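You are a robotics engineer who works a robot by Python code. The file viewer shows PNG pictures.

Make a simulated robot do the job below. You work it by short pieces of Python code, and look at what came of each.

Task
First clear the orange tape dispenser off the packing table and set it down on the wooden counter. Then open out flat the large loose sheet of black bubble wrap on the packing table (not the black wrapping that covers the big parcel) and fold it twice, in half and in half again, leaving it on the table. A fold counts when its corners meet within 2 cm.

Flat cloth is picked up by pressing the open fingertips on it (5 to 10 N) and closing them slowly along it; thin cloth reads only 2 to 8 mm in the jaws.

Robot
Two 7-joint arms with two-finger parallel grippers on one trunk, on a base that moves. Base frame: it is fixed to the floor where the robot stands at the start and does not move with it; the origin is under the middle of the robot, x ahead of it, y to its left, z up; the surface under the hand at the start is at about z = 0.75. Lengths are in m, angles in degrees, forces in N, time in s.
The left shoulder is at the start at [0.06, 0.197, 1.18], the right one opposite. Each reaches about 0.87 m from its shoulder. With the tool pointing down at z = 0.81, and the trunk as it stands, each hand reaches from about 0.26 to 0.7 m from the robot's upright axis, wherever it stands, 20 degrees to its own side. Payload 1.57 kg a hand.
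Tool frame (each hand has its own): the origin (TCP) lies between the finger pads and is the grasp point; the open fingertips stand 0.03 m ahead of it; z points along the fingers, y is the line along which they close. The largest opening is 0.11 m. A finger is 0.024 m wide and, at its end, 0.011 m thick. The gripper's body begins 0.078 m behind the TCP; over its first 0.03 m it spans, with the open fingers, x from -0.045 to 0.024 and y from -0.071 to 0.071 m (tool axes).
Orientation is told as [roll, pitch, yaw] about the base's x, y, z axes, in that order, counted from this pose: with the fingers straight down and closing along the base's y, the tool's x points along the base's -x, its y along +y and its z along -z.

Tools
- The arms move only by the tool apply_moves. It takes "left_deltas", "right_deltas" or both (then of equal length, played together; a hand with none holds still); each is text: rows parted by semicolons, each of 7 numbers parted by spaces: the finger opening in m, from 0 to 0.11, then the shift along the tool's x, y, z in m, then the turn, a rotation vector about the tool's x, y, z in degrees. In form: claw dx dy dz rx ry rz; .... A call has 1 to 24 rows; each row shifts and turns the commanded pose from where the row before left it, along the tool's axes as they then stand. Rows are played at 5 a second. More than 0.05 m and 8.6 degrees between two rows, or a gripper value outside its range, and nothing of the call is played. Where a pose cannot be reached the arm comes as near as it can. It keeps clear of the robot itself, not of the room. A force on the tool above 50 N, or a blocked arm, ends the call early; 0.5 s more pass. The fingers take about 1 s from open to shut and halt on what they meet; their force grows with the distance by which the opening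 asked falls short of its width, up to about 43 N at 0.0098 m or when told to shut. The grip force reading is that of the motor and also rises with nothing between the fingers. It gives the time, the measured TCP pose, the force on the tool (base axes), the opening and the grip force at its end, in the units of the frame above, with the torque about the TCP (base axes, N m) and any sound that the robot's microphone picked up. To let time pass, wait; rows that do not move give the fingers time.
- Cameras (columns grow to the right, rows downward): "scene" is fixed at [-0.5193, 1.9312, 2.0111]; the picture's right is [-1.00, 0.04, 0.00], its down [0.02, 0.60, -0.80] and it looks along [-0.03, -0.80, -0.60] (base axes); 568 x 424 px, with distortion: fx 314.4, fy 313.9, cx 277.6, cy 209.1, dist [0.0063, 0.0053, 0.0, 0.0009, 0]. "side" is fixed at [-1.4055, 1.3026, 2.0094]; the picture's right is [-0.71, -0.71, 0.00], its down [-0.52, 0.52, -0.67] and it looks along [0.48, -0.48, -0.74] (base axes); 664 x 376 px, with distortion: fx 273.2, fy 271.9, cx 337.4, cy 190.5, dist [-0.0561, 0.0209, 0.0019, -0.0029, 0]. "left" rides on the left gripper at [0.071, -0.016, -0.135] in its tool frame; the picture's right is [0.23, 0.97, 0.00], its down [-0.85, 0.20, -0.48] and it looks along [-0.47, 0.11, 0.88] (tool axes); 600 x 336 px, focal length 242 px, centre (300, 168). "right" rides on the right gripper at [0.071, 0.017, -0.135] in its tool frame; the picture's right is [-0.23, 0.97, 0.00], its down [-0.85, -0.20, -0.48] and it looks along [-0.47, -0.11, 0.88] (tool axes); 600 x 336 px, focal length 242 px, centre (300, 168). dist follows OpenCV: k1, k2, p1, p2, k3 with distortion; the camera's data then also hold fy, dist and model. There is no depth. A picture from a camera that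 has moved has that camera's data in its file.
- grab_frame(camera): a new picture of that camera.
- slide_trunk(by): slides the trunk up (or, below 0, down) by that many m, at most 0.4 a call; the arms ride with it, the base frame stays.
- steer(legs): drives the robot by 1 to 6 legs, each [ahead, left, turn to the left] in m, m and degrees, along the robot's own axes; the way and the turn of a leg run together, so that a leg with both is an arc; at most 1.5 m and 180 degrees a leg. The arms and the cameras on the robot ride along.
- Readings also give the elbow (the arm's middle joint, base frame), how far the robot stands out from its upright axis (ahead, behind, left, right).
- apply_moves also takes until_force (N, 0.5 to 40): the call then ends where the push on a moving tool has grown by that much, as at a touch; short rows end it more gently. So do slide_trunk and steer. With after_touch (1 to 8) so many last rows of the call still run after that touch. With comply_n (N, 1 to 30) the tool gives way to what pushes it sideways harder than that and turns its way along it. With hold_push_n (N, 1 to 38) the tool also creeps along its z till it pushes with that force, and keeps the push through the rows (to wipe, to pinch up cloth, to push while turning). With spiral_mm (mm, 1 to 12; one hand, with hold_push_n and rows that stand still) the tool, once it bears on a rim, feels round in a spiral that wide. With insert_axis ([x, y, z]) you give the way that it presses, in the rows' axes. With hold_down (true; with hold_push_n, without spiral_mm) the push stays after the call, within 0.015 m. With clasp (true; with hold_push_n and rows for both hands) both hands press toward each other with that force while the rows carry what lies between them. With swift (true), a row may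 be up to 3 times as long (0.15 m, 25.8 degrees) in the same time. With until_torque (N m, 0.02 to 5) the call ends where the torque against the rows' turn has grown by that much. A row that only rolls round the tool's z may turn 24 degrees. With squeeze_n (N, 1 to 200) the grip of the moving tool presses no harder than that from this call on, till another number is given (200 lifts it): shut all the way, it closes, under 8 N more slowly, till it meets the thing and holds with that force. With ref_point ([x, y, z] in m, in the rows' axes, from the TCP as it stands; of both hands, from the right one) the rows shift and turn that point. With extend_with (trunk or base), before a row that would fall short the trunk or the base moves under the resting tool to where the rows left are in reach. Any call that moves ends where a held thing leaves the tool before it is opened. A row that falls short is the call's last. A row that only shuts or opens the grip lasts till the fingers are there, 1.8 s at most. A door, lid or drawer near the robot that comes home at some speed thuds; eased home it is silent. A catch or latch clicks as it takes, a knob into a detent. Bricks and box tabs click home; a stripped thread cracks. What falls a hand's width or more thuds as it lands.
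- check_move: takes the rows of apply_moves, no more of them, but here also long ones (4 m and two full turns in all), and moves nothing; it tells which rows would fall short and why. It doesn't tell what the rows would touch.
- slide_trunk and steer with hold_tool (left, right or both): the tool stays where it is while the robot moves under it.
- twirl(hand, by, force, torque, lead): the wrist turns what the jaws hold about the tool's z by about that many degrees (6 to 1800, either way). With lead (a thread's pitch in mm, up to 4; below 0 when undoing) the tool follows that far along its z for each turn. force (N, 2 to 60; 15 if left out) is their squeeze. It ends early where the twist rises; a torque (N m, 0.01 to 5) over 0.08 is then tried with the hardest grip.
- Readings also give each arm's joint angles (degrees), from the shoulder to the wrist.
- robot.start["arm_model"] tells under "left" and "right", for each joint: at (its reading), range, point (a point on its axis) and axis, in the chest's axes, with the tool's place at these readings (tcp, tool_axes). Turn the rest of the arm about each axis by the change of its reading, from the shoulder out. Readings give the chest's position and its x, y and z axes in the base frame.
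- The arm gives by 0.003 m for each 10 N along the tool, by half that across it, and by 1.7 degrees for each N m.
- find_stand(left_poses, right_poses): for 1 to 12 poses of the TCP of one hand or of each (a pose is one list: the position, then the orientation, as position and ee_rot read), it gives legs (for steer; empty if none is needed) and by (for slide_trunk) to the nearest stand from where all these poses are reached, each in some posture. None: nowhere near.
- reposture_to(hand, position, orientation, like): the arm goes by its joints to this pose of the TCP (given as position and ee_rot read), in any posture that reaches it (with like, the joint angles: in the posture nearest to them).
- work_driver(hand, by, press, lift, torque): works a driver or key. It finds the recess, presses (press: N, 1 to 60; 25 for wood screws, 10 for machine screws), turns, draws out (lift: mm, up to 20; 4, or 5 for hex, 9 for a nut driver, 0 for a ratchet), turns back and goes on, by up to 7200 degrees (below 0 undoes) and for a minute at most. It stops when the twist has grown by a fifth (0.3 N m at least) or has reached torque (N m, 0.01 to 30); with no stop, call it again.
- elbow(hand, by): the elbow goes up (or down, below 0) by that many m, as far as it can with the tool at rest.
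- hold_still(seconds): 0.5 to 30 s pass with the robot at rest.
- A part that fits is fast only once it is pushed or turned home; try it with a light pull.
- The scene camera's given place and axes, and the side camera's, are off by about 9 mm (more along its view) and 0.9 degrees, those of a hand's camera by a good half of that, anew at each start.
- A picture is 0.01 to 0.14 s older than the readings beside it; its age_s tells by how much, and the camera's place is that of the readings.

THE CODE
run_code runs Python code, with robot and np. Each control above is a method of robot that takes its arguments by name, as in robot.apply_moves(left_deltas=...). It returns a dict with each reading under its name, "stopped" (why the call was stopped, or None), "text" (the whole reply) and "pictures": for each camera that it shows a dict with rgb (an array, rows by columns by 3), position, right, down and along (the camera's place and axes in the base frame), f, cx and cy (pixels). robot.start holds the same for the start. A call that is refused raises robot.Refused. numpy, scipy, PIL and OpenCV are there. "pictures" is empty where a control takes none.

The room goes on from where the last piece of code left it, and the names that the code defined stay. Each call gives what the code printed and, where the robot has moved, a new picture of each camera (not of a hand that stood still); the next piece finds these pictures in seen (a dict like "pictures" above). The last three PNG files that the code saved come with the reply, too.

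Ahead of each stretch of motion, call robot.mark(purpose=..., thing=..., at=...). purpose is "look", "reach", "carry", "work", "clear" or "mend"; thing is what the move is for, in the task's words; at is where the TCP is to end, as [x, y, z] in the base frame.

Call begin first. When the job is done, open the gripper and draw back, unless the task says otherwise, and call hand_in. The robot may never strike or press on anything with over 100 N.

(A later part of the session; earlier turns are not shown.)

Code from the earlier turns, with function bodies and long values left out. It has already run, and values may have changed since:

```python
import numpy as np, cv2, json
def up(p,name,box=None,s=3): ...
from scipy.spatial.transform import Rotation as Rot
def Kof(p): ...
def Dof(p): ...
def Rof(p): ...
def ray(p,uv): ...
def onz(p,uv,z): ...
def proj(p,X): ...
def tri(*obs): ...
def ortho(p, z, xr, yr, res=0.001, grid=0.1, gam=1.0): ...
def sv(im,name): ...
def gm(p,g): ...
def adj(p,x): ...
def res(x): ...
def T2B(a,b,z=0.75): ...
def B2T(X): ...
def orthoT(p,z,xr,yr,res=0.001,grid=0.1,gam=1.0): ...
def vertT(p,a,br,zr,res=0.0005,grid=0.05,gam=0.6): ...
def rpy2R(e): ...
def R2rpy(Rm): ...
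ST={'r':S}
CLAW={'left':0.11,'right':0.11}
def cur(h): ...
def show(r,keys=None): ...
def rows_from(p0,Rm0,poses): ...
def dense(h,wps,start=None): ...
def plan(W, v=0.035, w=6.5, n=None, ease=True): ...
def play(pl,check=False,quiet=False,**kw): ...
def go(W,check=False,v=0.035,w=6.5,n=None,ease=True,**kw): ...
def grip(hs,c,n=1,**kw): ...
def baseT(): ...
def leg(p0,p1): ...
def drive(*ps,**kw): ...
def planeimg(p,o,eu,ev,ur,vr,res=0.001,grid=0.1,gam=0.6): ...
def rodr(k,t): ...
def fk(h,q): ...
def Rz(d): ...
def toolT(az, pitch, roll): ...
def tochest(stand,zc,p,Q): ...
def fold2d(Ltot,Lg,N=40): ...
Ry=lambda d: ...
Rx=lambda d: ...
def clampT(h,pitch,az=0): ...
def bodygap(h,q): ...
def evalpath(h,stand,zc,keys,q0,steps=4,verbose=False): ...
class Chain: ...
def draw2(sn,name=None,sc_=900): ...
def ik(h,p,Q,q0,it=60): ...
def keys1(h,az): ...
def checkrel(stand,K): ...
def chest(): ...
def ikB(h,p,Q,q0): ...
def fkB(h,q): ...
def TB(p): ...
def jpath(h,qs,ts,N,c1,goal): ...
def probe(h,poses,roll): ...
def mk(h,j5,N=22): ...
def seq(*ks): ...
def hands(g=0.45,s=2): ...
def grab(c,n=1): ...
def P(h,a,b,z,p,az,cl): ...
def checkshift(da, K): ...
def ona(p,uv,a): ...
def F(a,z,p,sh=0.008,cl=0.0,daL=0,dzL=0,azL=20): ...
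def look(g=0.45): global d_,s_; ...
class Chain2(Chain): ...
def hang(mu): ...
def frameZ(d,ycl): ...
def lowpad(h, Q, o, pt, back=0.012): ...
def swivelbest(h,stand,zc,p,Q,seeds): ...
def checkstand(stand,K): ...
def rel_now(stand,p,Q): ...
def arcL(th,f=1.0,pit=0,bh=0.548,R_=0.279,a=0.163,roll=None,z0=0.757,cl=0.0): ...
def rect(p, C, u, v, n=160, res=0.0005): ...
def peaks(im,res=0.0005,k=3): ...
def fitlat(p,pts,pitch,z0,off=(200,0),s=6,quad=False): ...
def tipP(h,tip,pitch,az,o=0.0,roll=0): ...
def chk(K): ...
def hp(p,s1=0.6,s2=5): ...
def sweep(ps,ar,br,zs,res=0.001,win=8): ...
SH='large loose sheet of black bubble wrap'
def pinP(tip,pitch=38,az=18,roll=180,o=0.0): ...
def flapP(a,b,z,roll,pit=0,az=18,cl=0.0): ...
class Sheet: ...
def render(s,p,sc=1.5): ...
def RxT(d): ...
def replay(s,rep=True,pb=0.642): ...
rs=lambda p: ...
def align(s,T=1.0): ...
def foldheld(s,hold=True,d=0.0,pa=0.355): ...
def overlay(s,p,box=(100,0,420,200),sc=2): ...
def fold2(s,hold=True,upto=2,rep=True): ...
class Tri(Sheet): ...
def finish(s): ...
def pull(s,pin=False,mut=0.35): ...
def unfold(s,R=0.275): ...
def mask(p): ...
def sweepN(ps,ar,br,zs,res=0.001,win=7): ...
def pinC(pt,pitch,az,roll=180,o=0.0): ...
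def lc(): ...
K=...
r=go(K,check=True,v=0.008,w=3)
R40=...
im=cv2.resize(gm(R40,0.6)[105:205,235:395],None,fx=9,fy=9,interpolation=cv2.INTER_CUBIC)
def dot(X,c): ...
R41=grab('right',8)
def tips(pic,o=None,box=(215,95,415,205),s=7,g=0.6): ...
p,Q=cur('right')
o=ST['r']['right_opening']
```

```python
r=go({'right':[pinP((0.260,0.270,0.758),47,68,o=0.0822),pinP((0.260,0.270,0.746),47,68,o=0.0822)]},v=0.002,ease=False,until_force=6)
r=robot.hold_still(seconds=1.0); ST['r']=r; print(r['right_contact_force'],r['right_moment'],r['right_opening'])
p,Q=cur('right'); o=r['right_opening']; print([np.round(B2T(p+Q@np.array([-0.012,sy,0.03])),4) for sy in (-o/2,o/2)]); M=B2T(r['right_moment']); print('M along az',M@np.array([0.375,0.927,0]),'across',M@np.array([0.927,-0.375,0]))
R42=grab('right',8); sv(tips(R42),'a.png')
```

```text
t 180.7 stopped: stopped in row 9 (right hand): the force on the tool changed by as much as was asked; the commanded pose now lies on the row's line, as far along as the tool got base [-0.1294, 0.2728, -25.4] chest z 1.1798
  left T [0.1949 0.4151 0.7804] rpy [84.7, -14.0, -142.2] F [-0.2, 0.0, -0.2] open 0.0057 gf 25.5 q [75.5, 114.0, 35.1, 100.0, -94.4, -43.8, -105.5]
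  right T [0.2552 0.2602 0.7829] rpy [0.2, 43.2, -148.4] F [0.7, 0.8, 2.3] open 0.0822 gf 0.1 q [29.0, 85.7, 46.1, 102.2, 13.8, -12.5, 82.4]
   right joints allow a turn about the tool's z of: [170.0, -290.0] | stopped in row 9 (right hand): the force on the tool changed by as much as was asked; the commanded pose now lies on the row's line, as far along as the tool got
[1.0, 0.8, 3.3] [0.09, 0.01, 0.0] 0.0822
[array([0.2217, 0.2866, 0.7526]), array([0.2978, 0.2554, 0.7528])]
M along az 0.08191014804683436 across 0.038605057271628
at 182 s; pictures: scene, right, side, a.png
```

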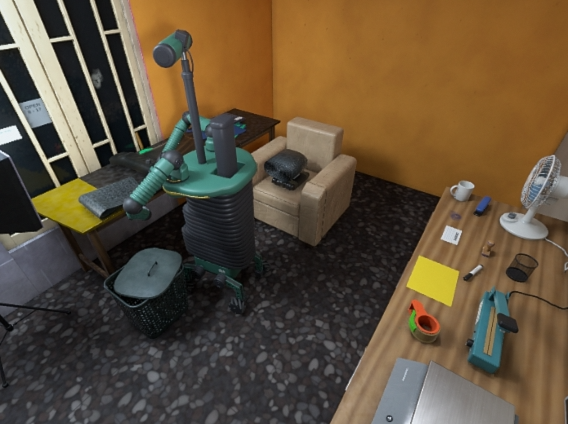

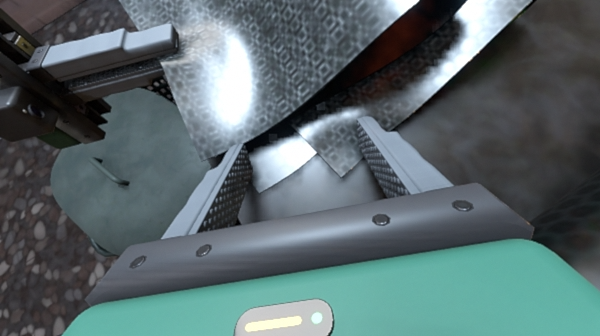

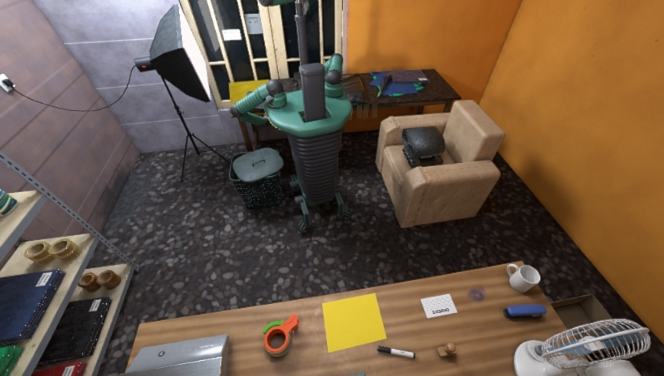

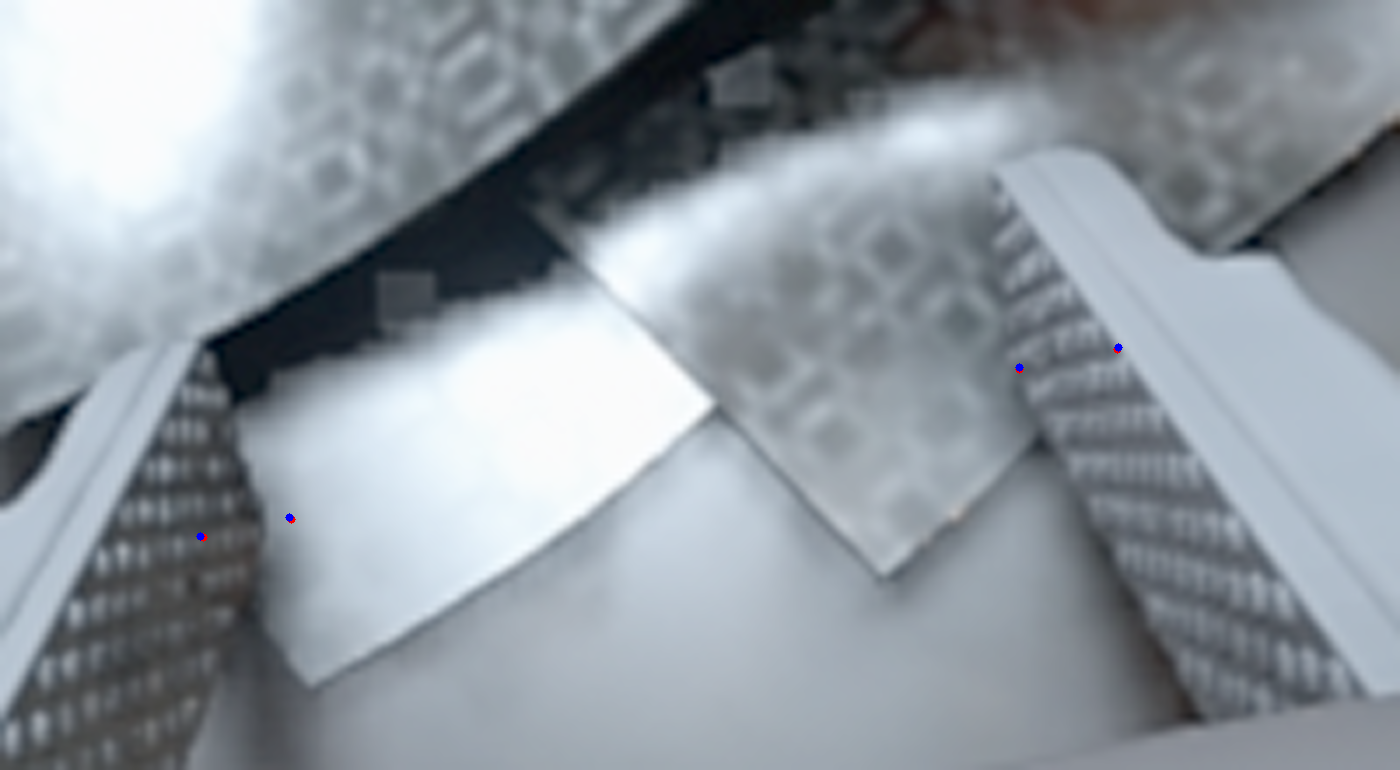

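```python
def rollpress(deg,dz,o,az=68):
    p,Q=cur('right'); c=p+Q@np.array([-0.012,0,0.03]); ax=T2B(np.cos(np.radians(az)),np.sin(np.radians(az)),0)
    Rr_=Rot.from_rotvec(np.radians(deg)*ax).as_matrix(); return (c+Rr_@(p-c)+[0,0,dz],Rr_@Q,o)
def closeTo(o0,o1,step=0.005,first=None):
    os_=np.linspace(o0,o1,int(round(abs(o0-o1)/step))+1)[1:]
    rows=([] if first is None else rows_from(*cur('right'),[first]))+['%.4f 0 0 0 0 0 0'%o for o in os_]+['%.4f 0 0 0 0 0 0'%o1]*2
    r=robot.apply_moves(right_deltas='; '.join(rows)); ST['r']=r; CLAW['right']=o1; show(r)
    M=B2T(r['right_moment']); print('M az',round(M@np.array([0.375,0.927,0]),3))
robot.mark(purpose='mend',thing=SH,at=[float(x) for x in cur('right')[0]])
closeTo(0.0822,0.042,first=rollpress(0.3,-0.0007,0.0822))
R43=grab('right',8); sv(tips(R43),'a.png'); sv(orthoT(R43,0.754,(0.19,0.33),(0.21,0.34),0.00015,0.01,0.45),'c.png')
```

```text
t 200.2 stopped: None base [-0.1294, 0.2728, -25.4] chest z 1.1799
  left T [0.1949 0.4151 0.7805] rpy [84.7, -14.0, -142.2] F [-0.1, -0.1, 0.3] open 0.0057 gf 25.7 q [75.4, 114.0, 35.1, 100.0, -94.4, -43.8, -105.5]
  right T [0.2545 0.2593 0.7844] rpy [-0.3, 43.4, -148.5] F [0.4, 1.0, 5.0] open 0.042 gf 0.2 q [29.4, 86.1, 46.2, 101.9, 13.6, -11.7, 82.1]
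   left_mean force: [0.03, 0.06, -0.07] | right_mean force: [0.32, 0.17, 4.35] | right joints allow a turn about the tool's z of: [170.0, -290.0]
M az 0.03
at 200 s; pictures: scene, right, side, a.png, c.png
```

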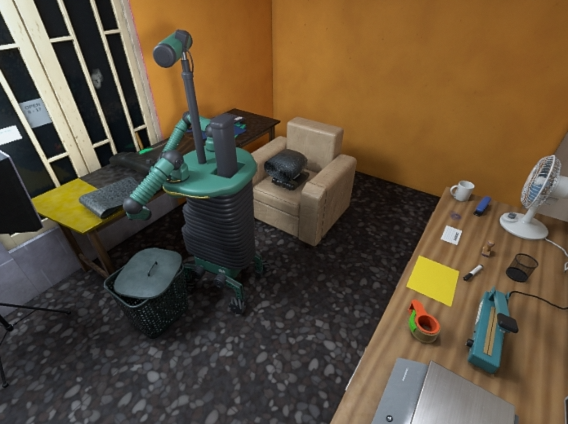

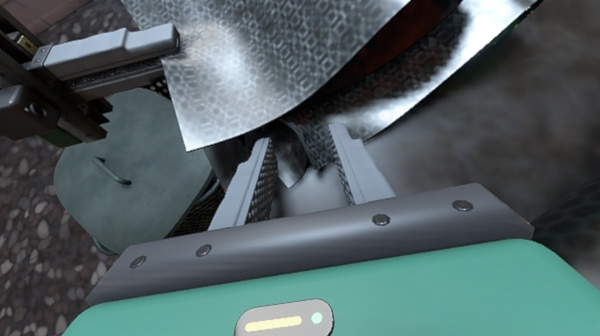

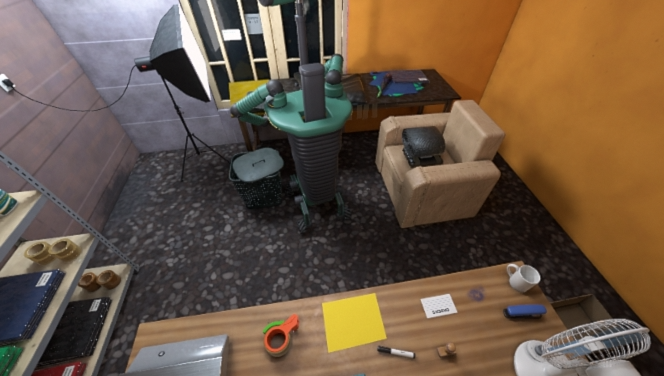

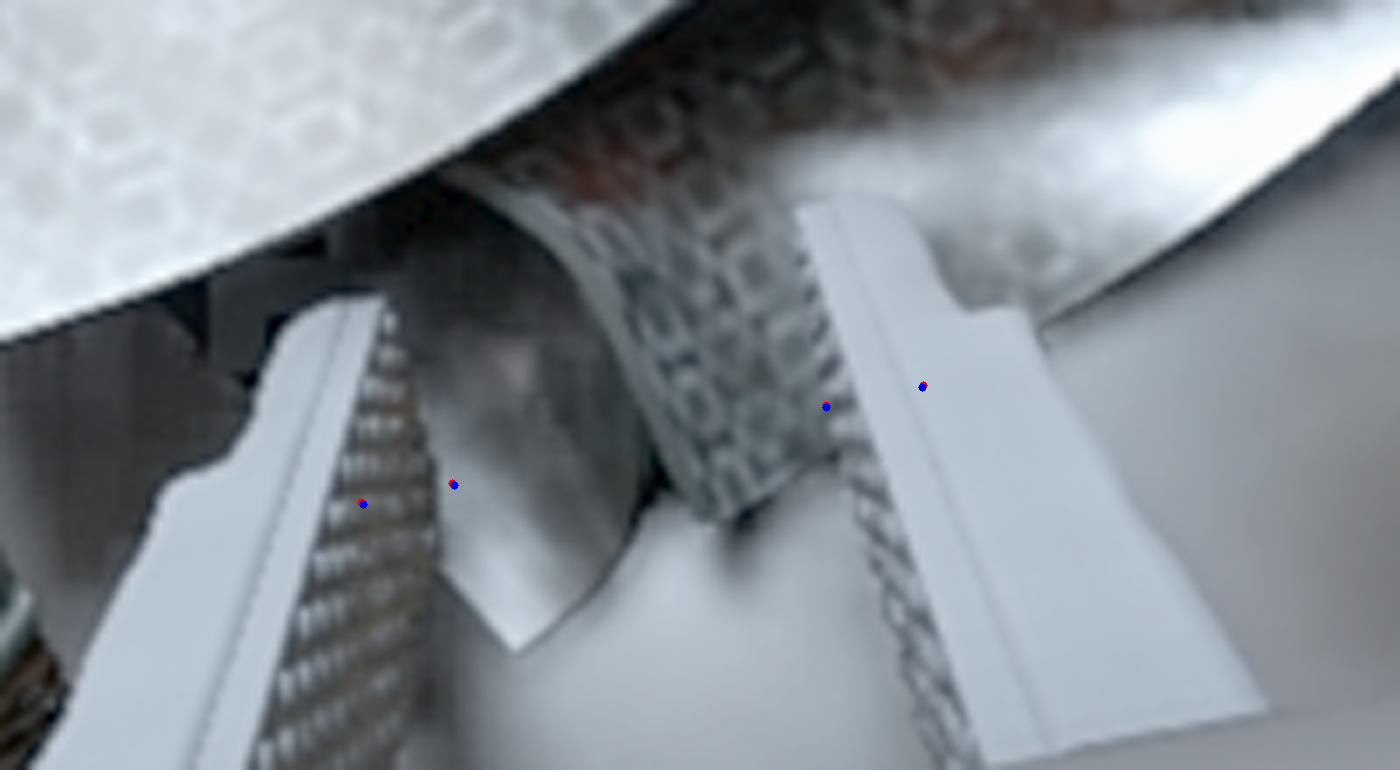

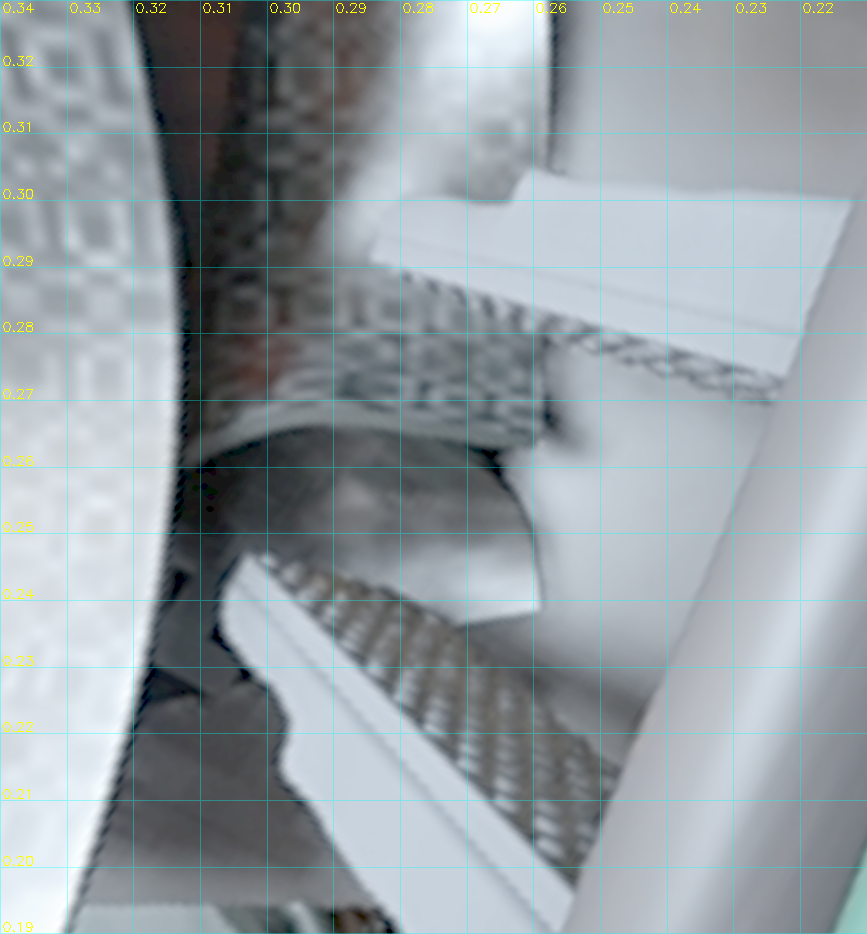

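```python
sv(np.hstack([orthoT(p,0.757,(0.17,0.48),(0.2,0.44),0.0003,0.02,0.42) for p in (R42,R43)]),'a.png')
L43=grab('left',8); up(gm(L43,0.36),'b.png',(180,0,460,250),4); up(gm(R43,0.42),'c.png',None,2.5)
```

```text
at 200 s; pictures: a.png, b.png, c.png
```

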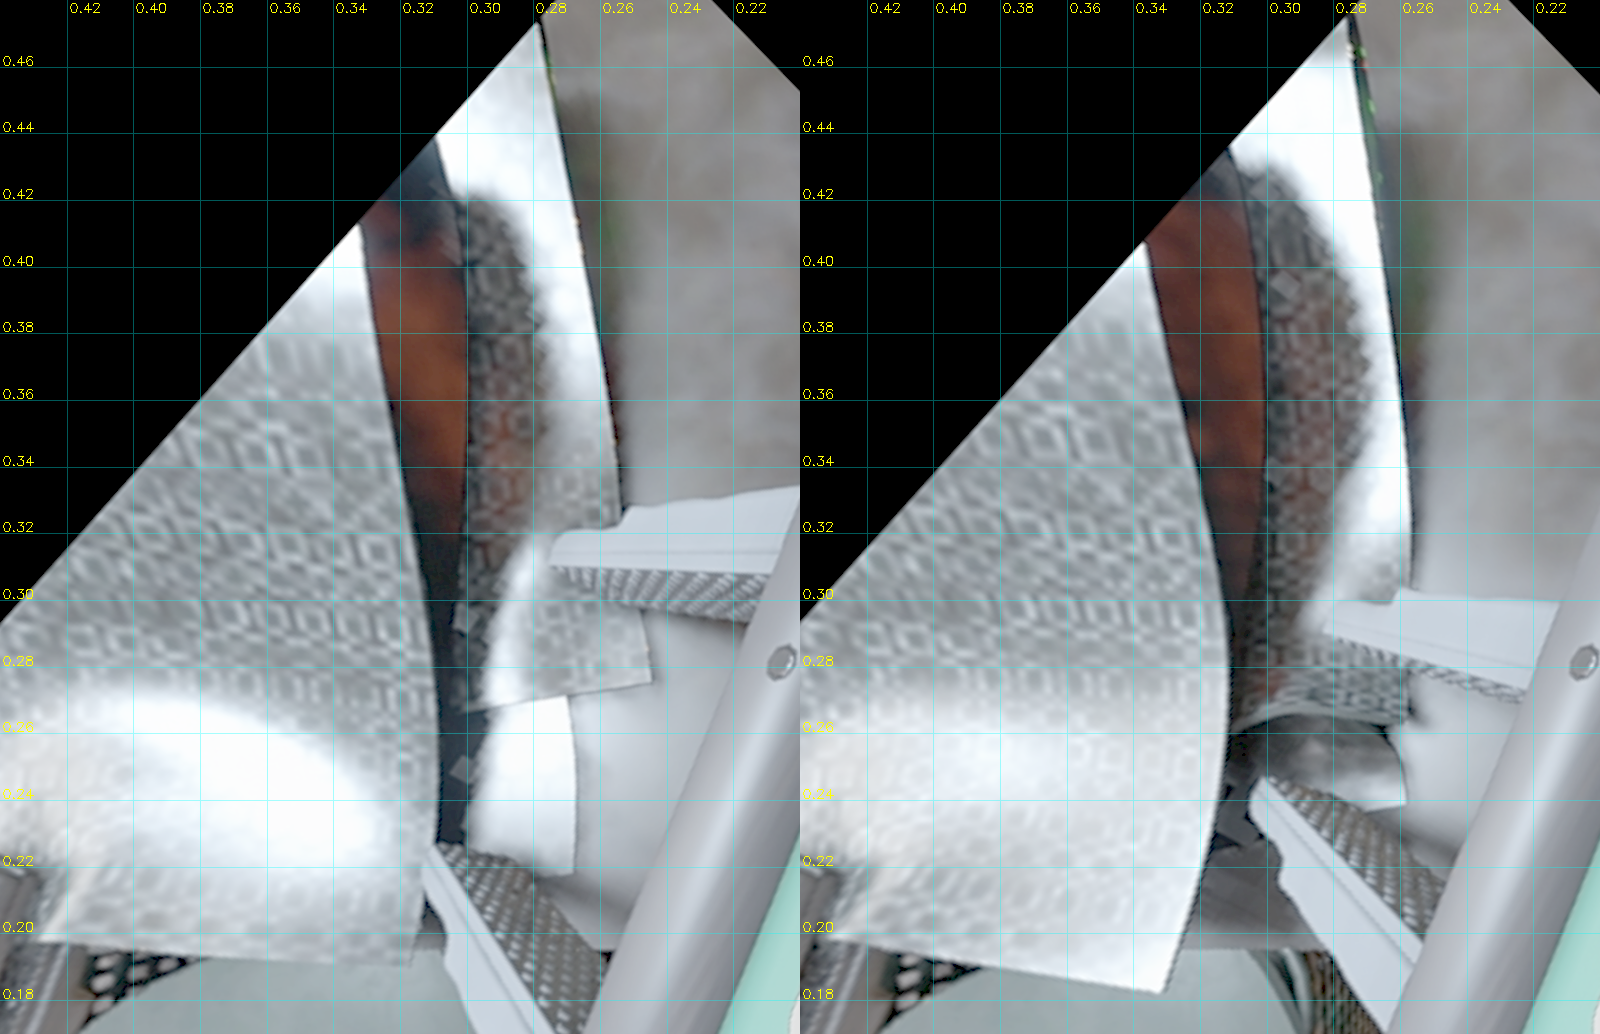

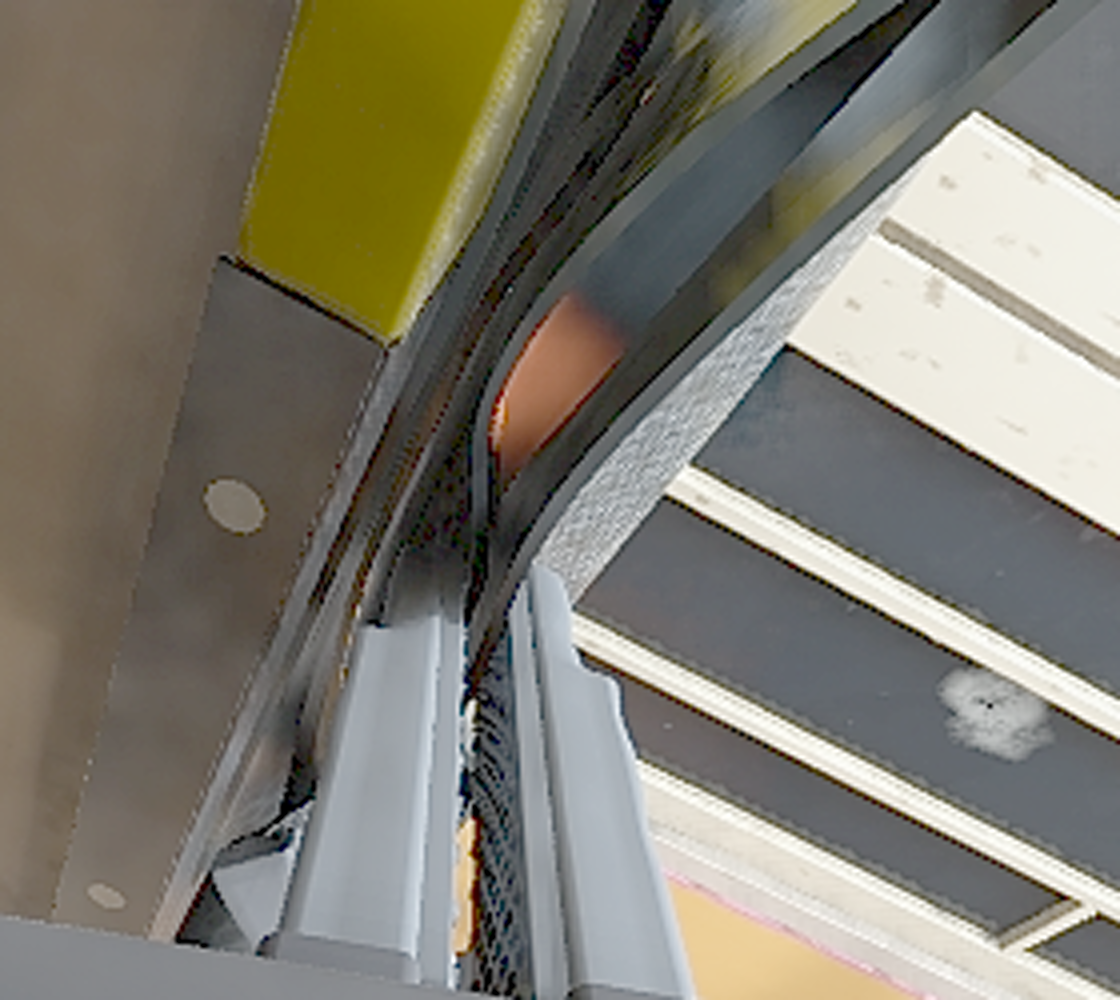

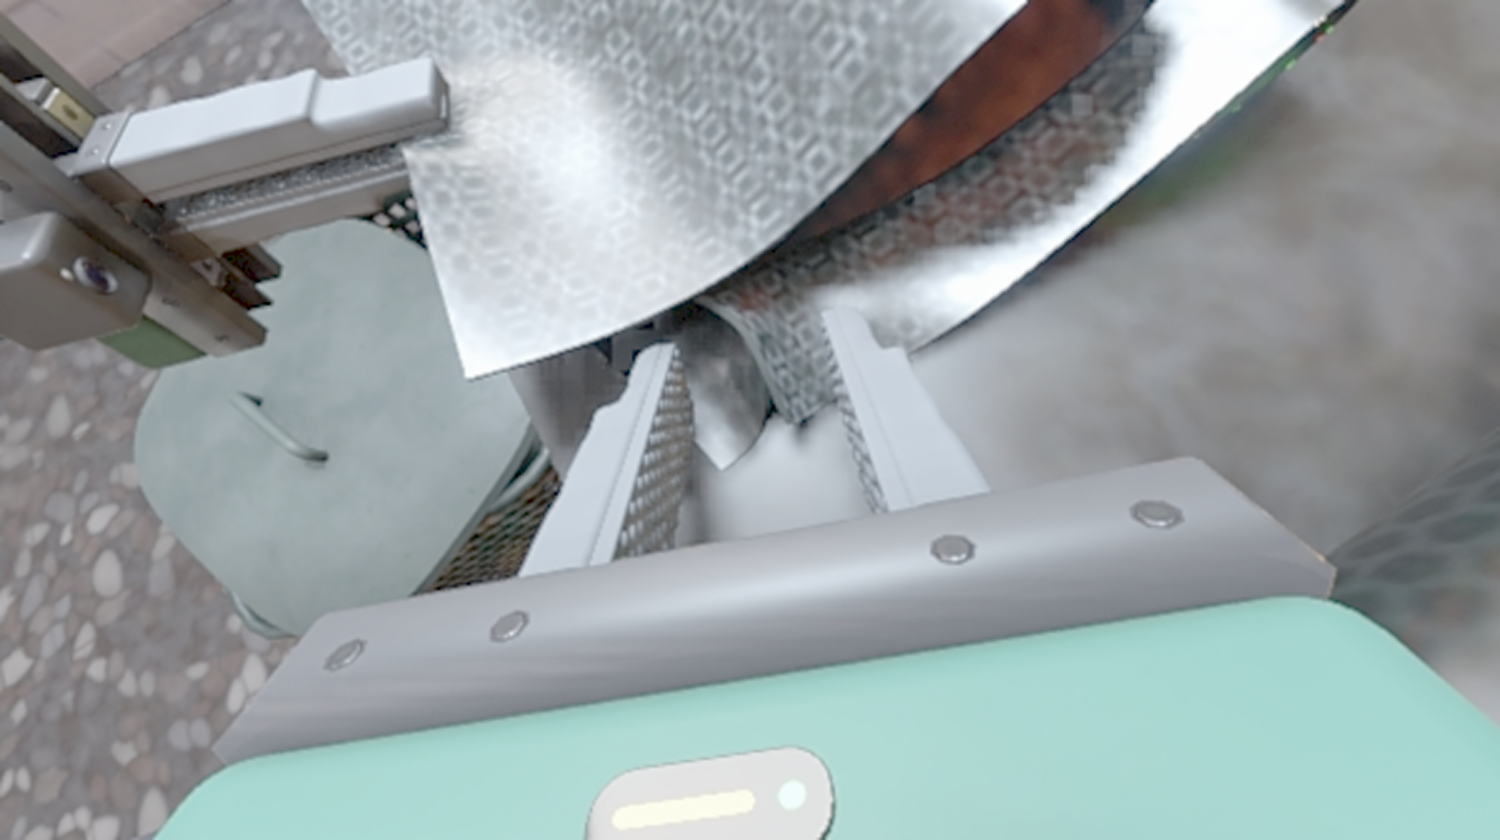

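```python
K=[pinP((0.259,0.268,0.766),47,68,o=0.055),pinP((0.235,0.24,0.79),34,62,o=0.08),pinP((0.185,0.205,0.797),13,50,o=0.1)]
r=go({'right':K},check=True,v=0.02)
if 'every' in r['text']:
    robot.mark(purpose='clear',thing=SH,at=[float(x) for x in K[-1][0]])
    go({'right':K},v=0.02); R44=grab('right',12)
    up(gm(R44,0.4),'b.png',(150,0,450,200),5); sv(vertT(R44,0.2,(0.2,0.7),(0.73,0.87),0.0004,0.02,0.4),'c.png')
def vertB(p,b,ar,zr,res=0.0002,grid=0.02,gam=0.4):
    As=np.arange(ar[0],ar[1],res); zs=np.arange(zr[1],zr[0],-res); ZZ,AA=np.meshgrid(zs,As,indexing='ij')
    uv=(proj(p,T2B(AA.ravel(),np.full(AA.size,b),ZZ.ravel()).T)-0.5).astype(np.float32)
    im=cv2.remap(gm(p,gam),uv[:,0].reshape(AA.shape),uv[:,1].reshape(AA.shape),cv2.INTER_CUBIC); ov=im.copy()
    for z in np.arange(np.ceil(zr[0]/grid)*grid,zr[1],grid):
        r=int(round((zr[1]-z)/res)); cv2.line(ov,(0,r),(im.shape[1],r),(0,255,255),1); cv2.putText(im,'%.2f'%z,(2,r-2),0,0.45,(255,0,0),1)
    for a in np.arange(np.ceil(ar[0]/grid)*grid,ar[1],grid):
        c=int(round((a-ar[0])/res)); cv2.line(ov,(c,0),(c,im.shape[0]),(0,255,255),1); cv2.putText(im,'%.2f'%a,(c+2,12),0,0.45,(255,0,0),1)
    return cv2.addWeighted(ov,0.25,im,0.75,0)
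sv(np.vstack([vertB(R44,b,(0.17,0.5),(0.73,0.85)) for b in (0.268,0.30)]),'a.png')
```

```text
9 every row is in reach
t 202.6 stopped: None base [-0.1294, 0.2728, -25.4] chest z 1.1797
  left T [0.1972 0.4148 0.7789] rpy [84.7, -14.0, -142.2] F [-0.5, 0.3, -0.4] open 0.0057 gf 26.6 q [75.3, 114.1, 35.2, 99.8, -94.4, -43.8, -105.4]
  right T [0.1683 0.1842 0.8136] rpy [0.5, 76.9, -166.0] F [0.0, 0.9, 0.3] open 0.1026 gf 0.1 q [99.7, 131.8, 35.8, 121.9, -44.0, -11.7, 72.2]
   right joints allow a turn about the tool's z of: [60.0, -350.0]
at 203 s; pictures: scene, right, side, b.png, c.png, a.png
```

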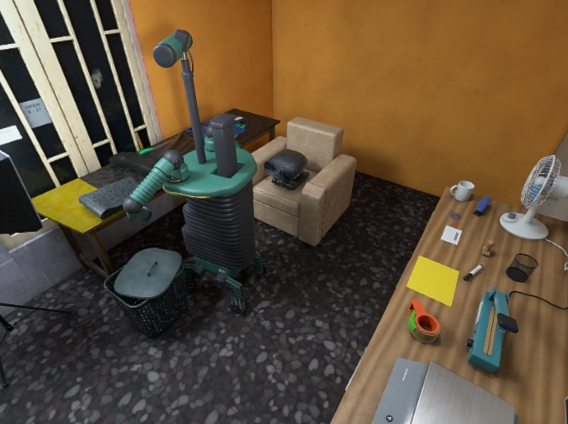

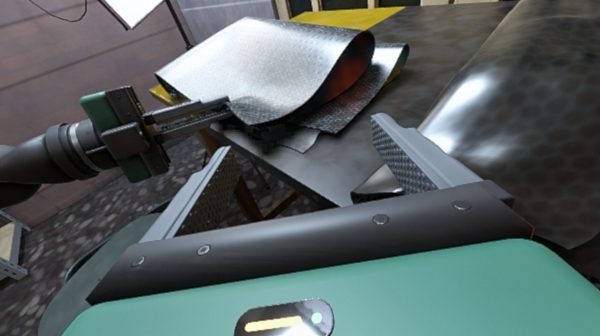

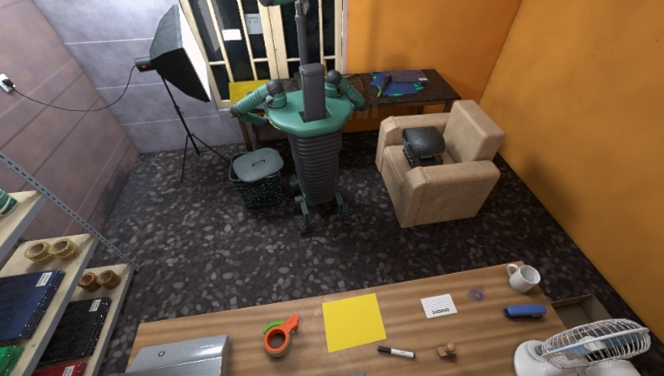

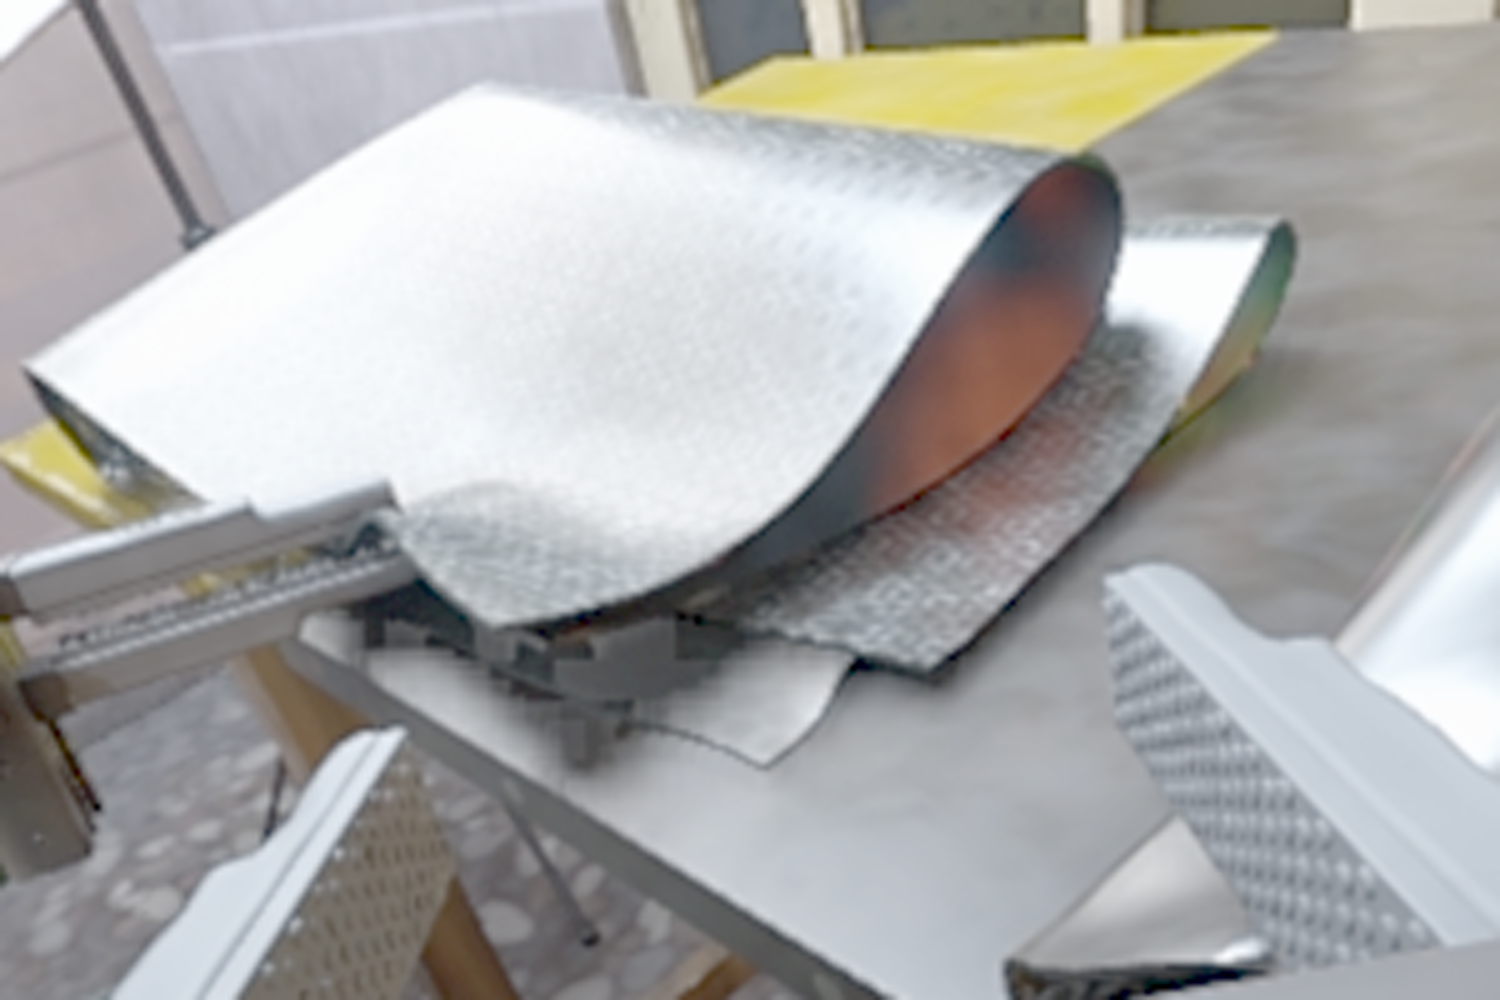

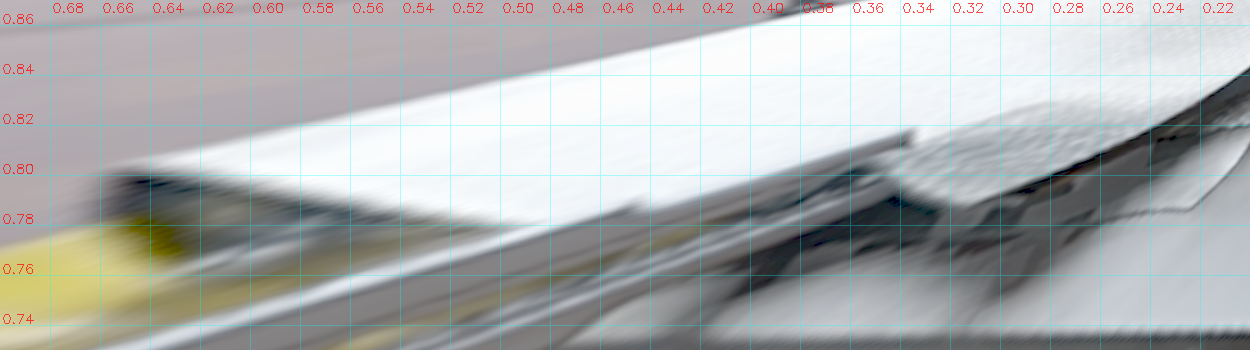

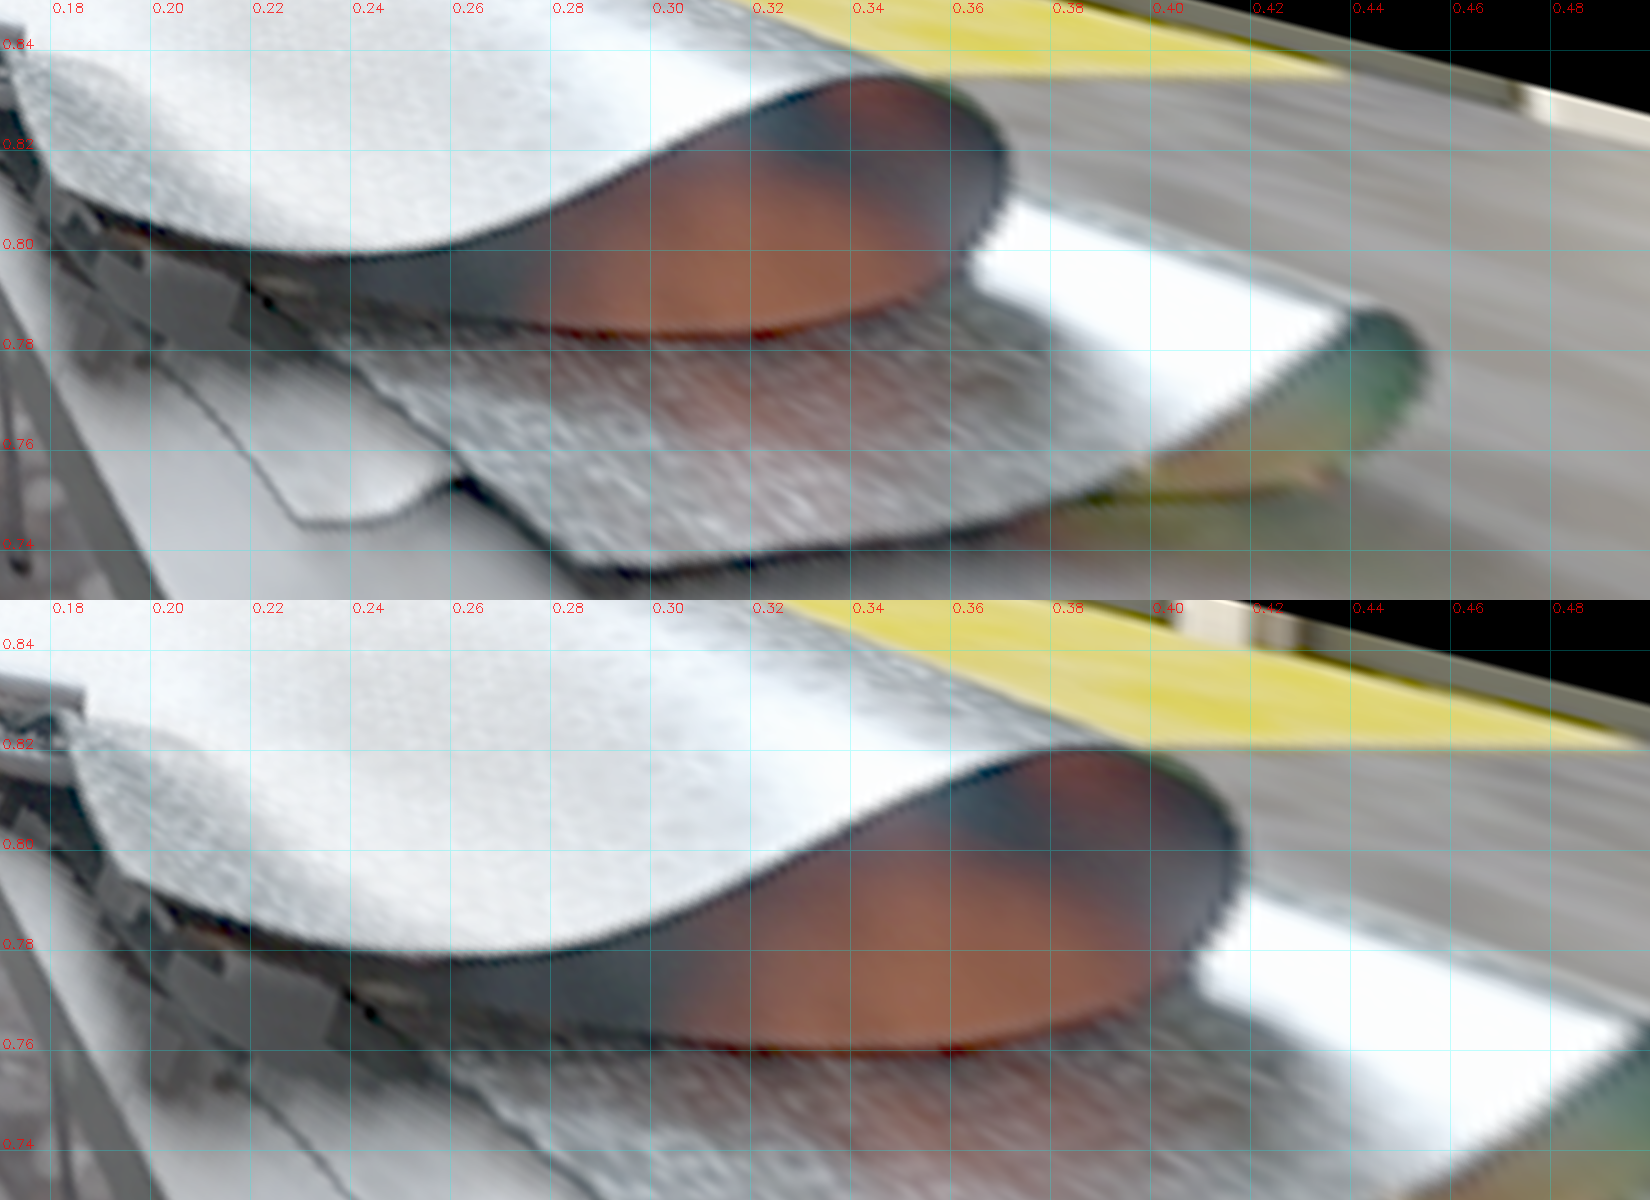

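```python
r=robot.hold_still(seconds=8); ST['r']=r
R45=grab('right',12)
sv(np.hstack([cv2.resize(gm(p,0.55)[100:165,255:355],None,fx=9,fy=9,interpolation=cv2.INTER_CUBIC) for p in (R44,R45)]),'a.png')
d=np.abs(R44['rgb'].astype(int)-R45['rgb'].astype(int)).sum(2); up(np.clip(d*4,0,255).astype(np.uint8),'b.png',(140,0,440,200),4)
```

```text
at 211 s; pictures: scene, side, a.png, b.png
```

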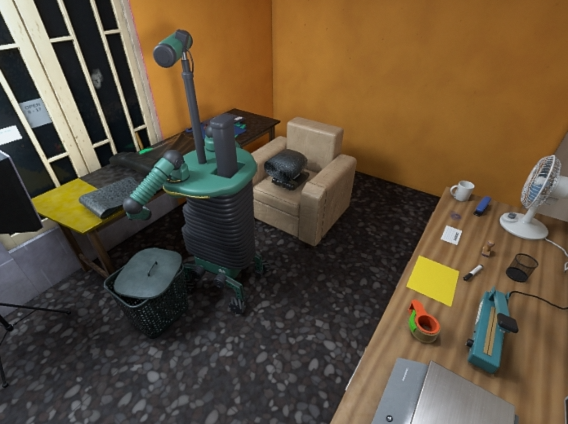

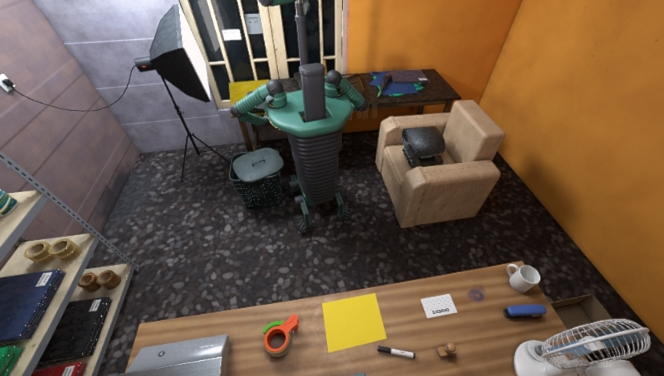

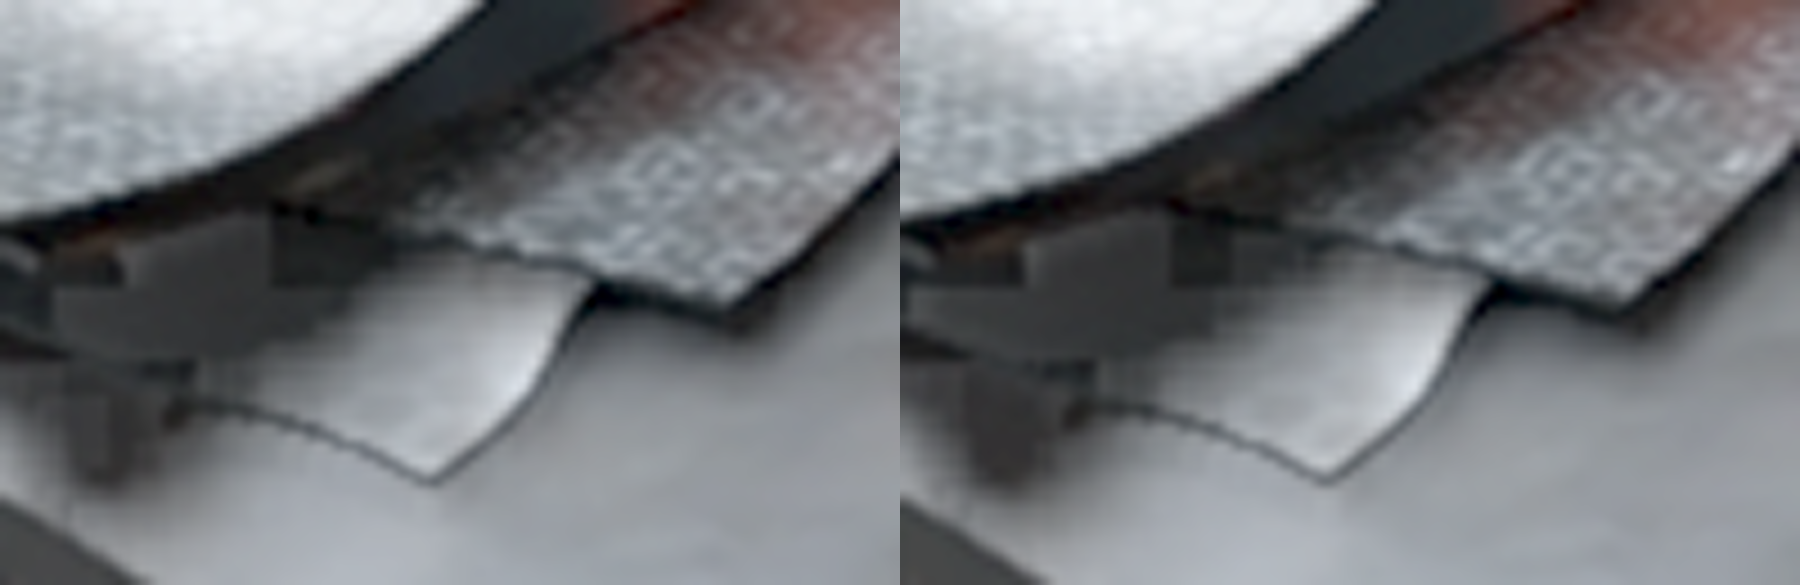

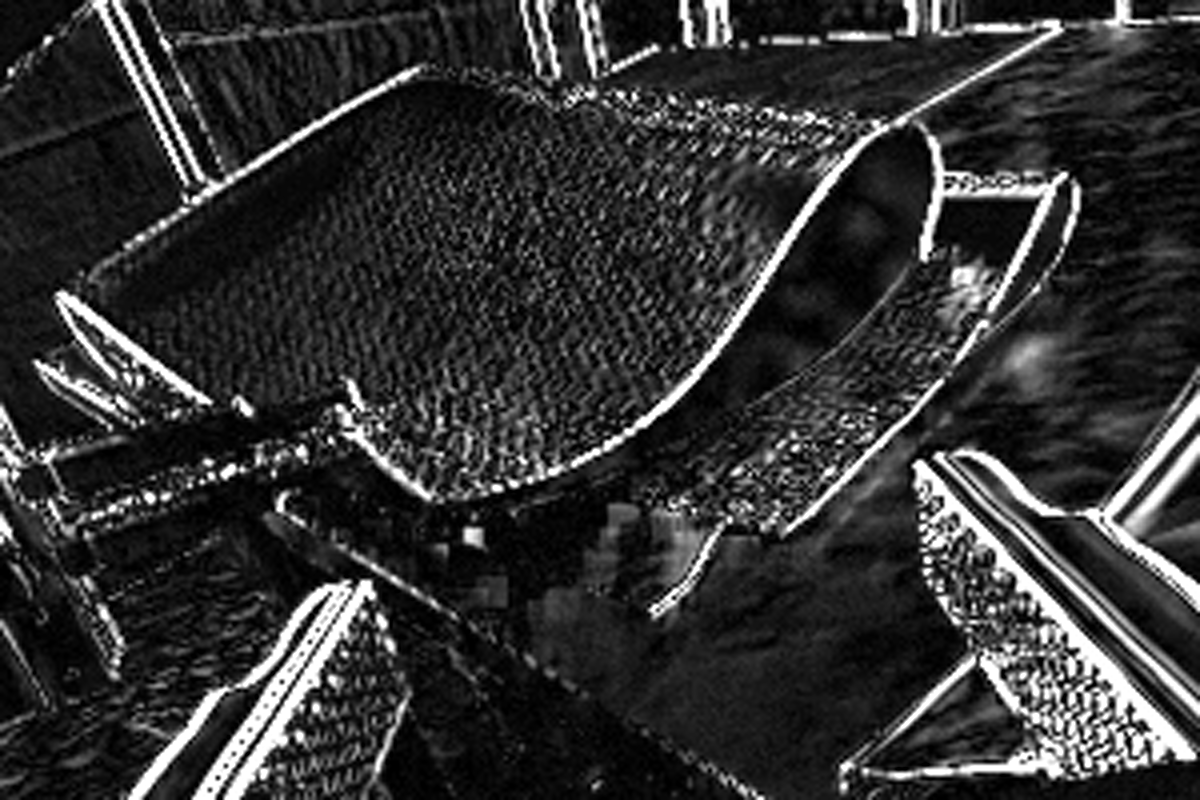

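```python
Ss=grab('scene',8); Dd=grab('side',8)
sv(np.hstack([cv2.resize(gm(Ss,0.6)[130:260,0:110],None,fx=7,fy=7,interpolation=cv2.INTER_CUBIC),cv2.resize(gm(Dd,0.8)[0:130,130:250],None,fx=7,fy=7,interpolation=cv2.INTER_CUBIC)]),'a.png')
sv(np.hstack([cv2.resize(gm(R45,0.7)[0:80,0:260],None,fx=4,fy=4,interpolation=cv2.INTER_CUBIC)]),'b.png')
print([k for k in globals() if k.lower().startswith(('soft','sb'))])
Lp=[k for k,v in globals().items() if isinstance(v,dict) and 'rgb' in v and k.startswith('L')]; print(Lp)
```

```text
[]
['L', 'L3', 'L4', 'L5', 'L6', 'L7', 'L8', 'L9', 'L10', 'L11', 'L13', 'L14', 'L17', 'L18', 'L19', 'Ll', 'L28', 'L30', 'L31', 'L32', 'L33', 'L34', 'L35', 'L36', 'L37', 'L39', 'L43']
at 211 s; pictures: a.png, b.png
```

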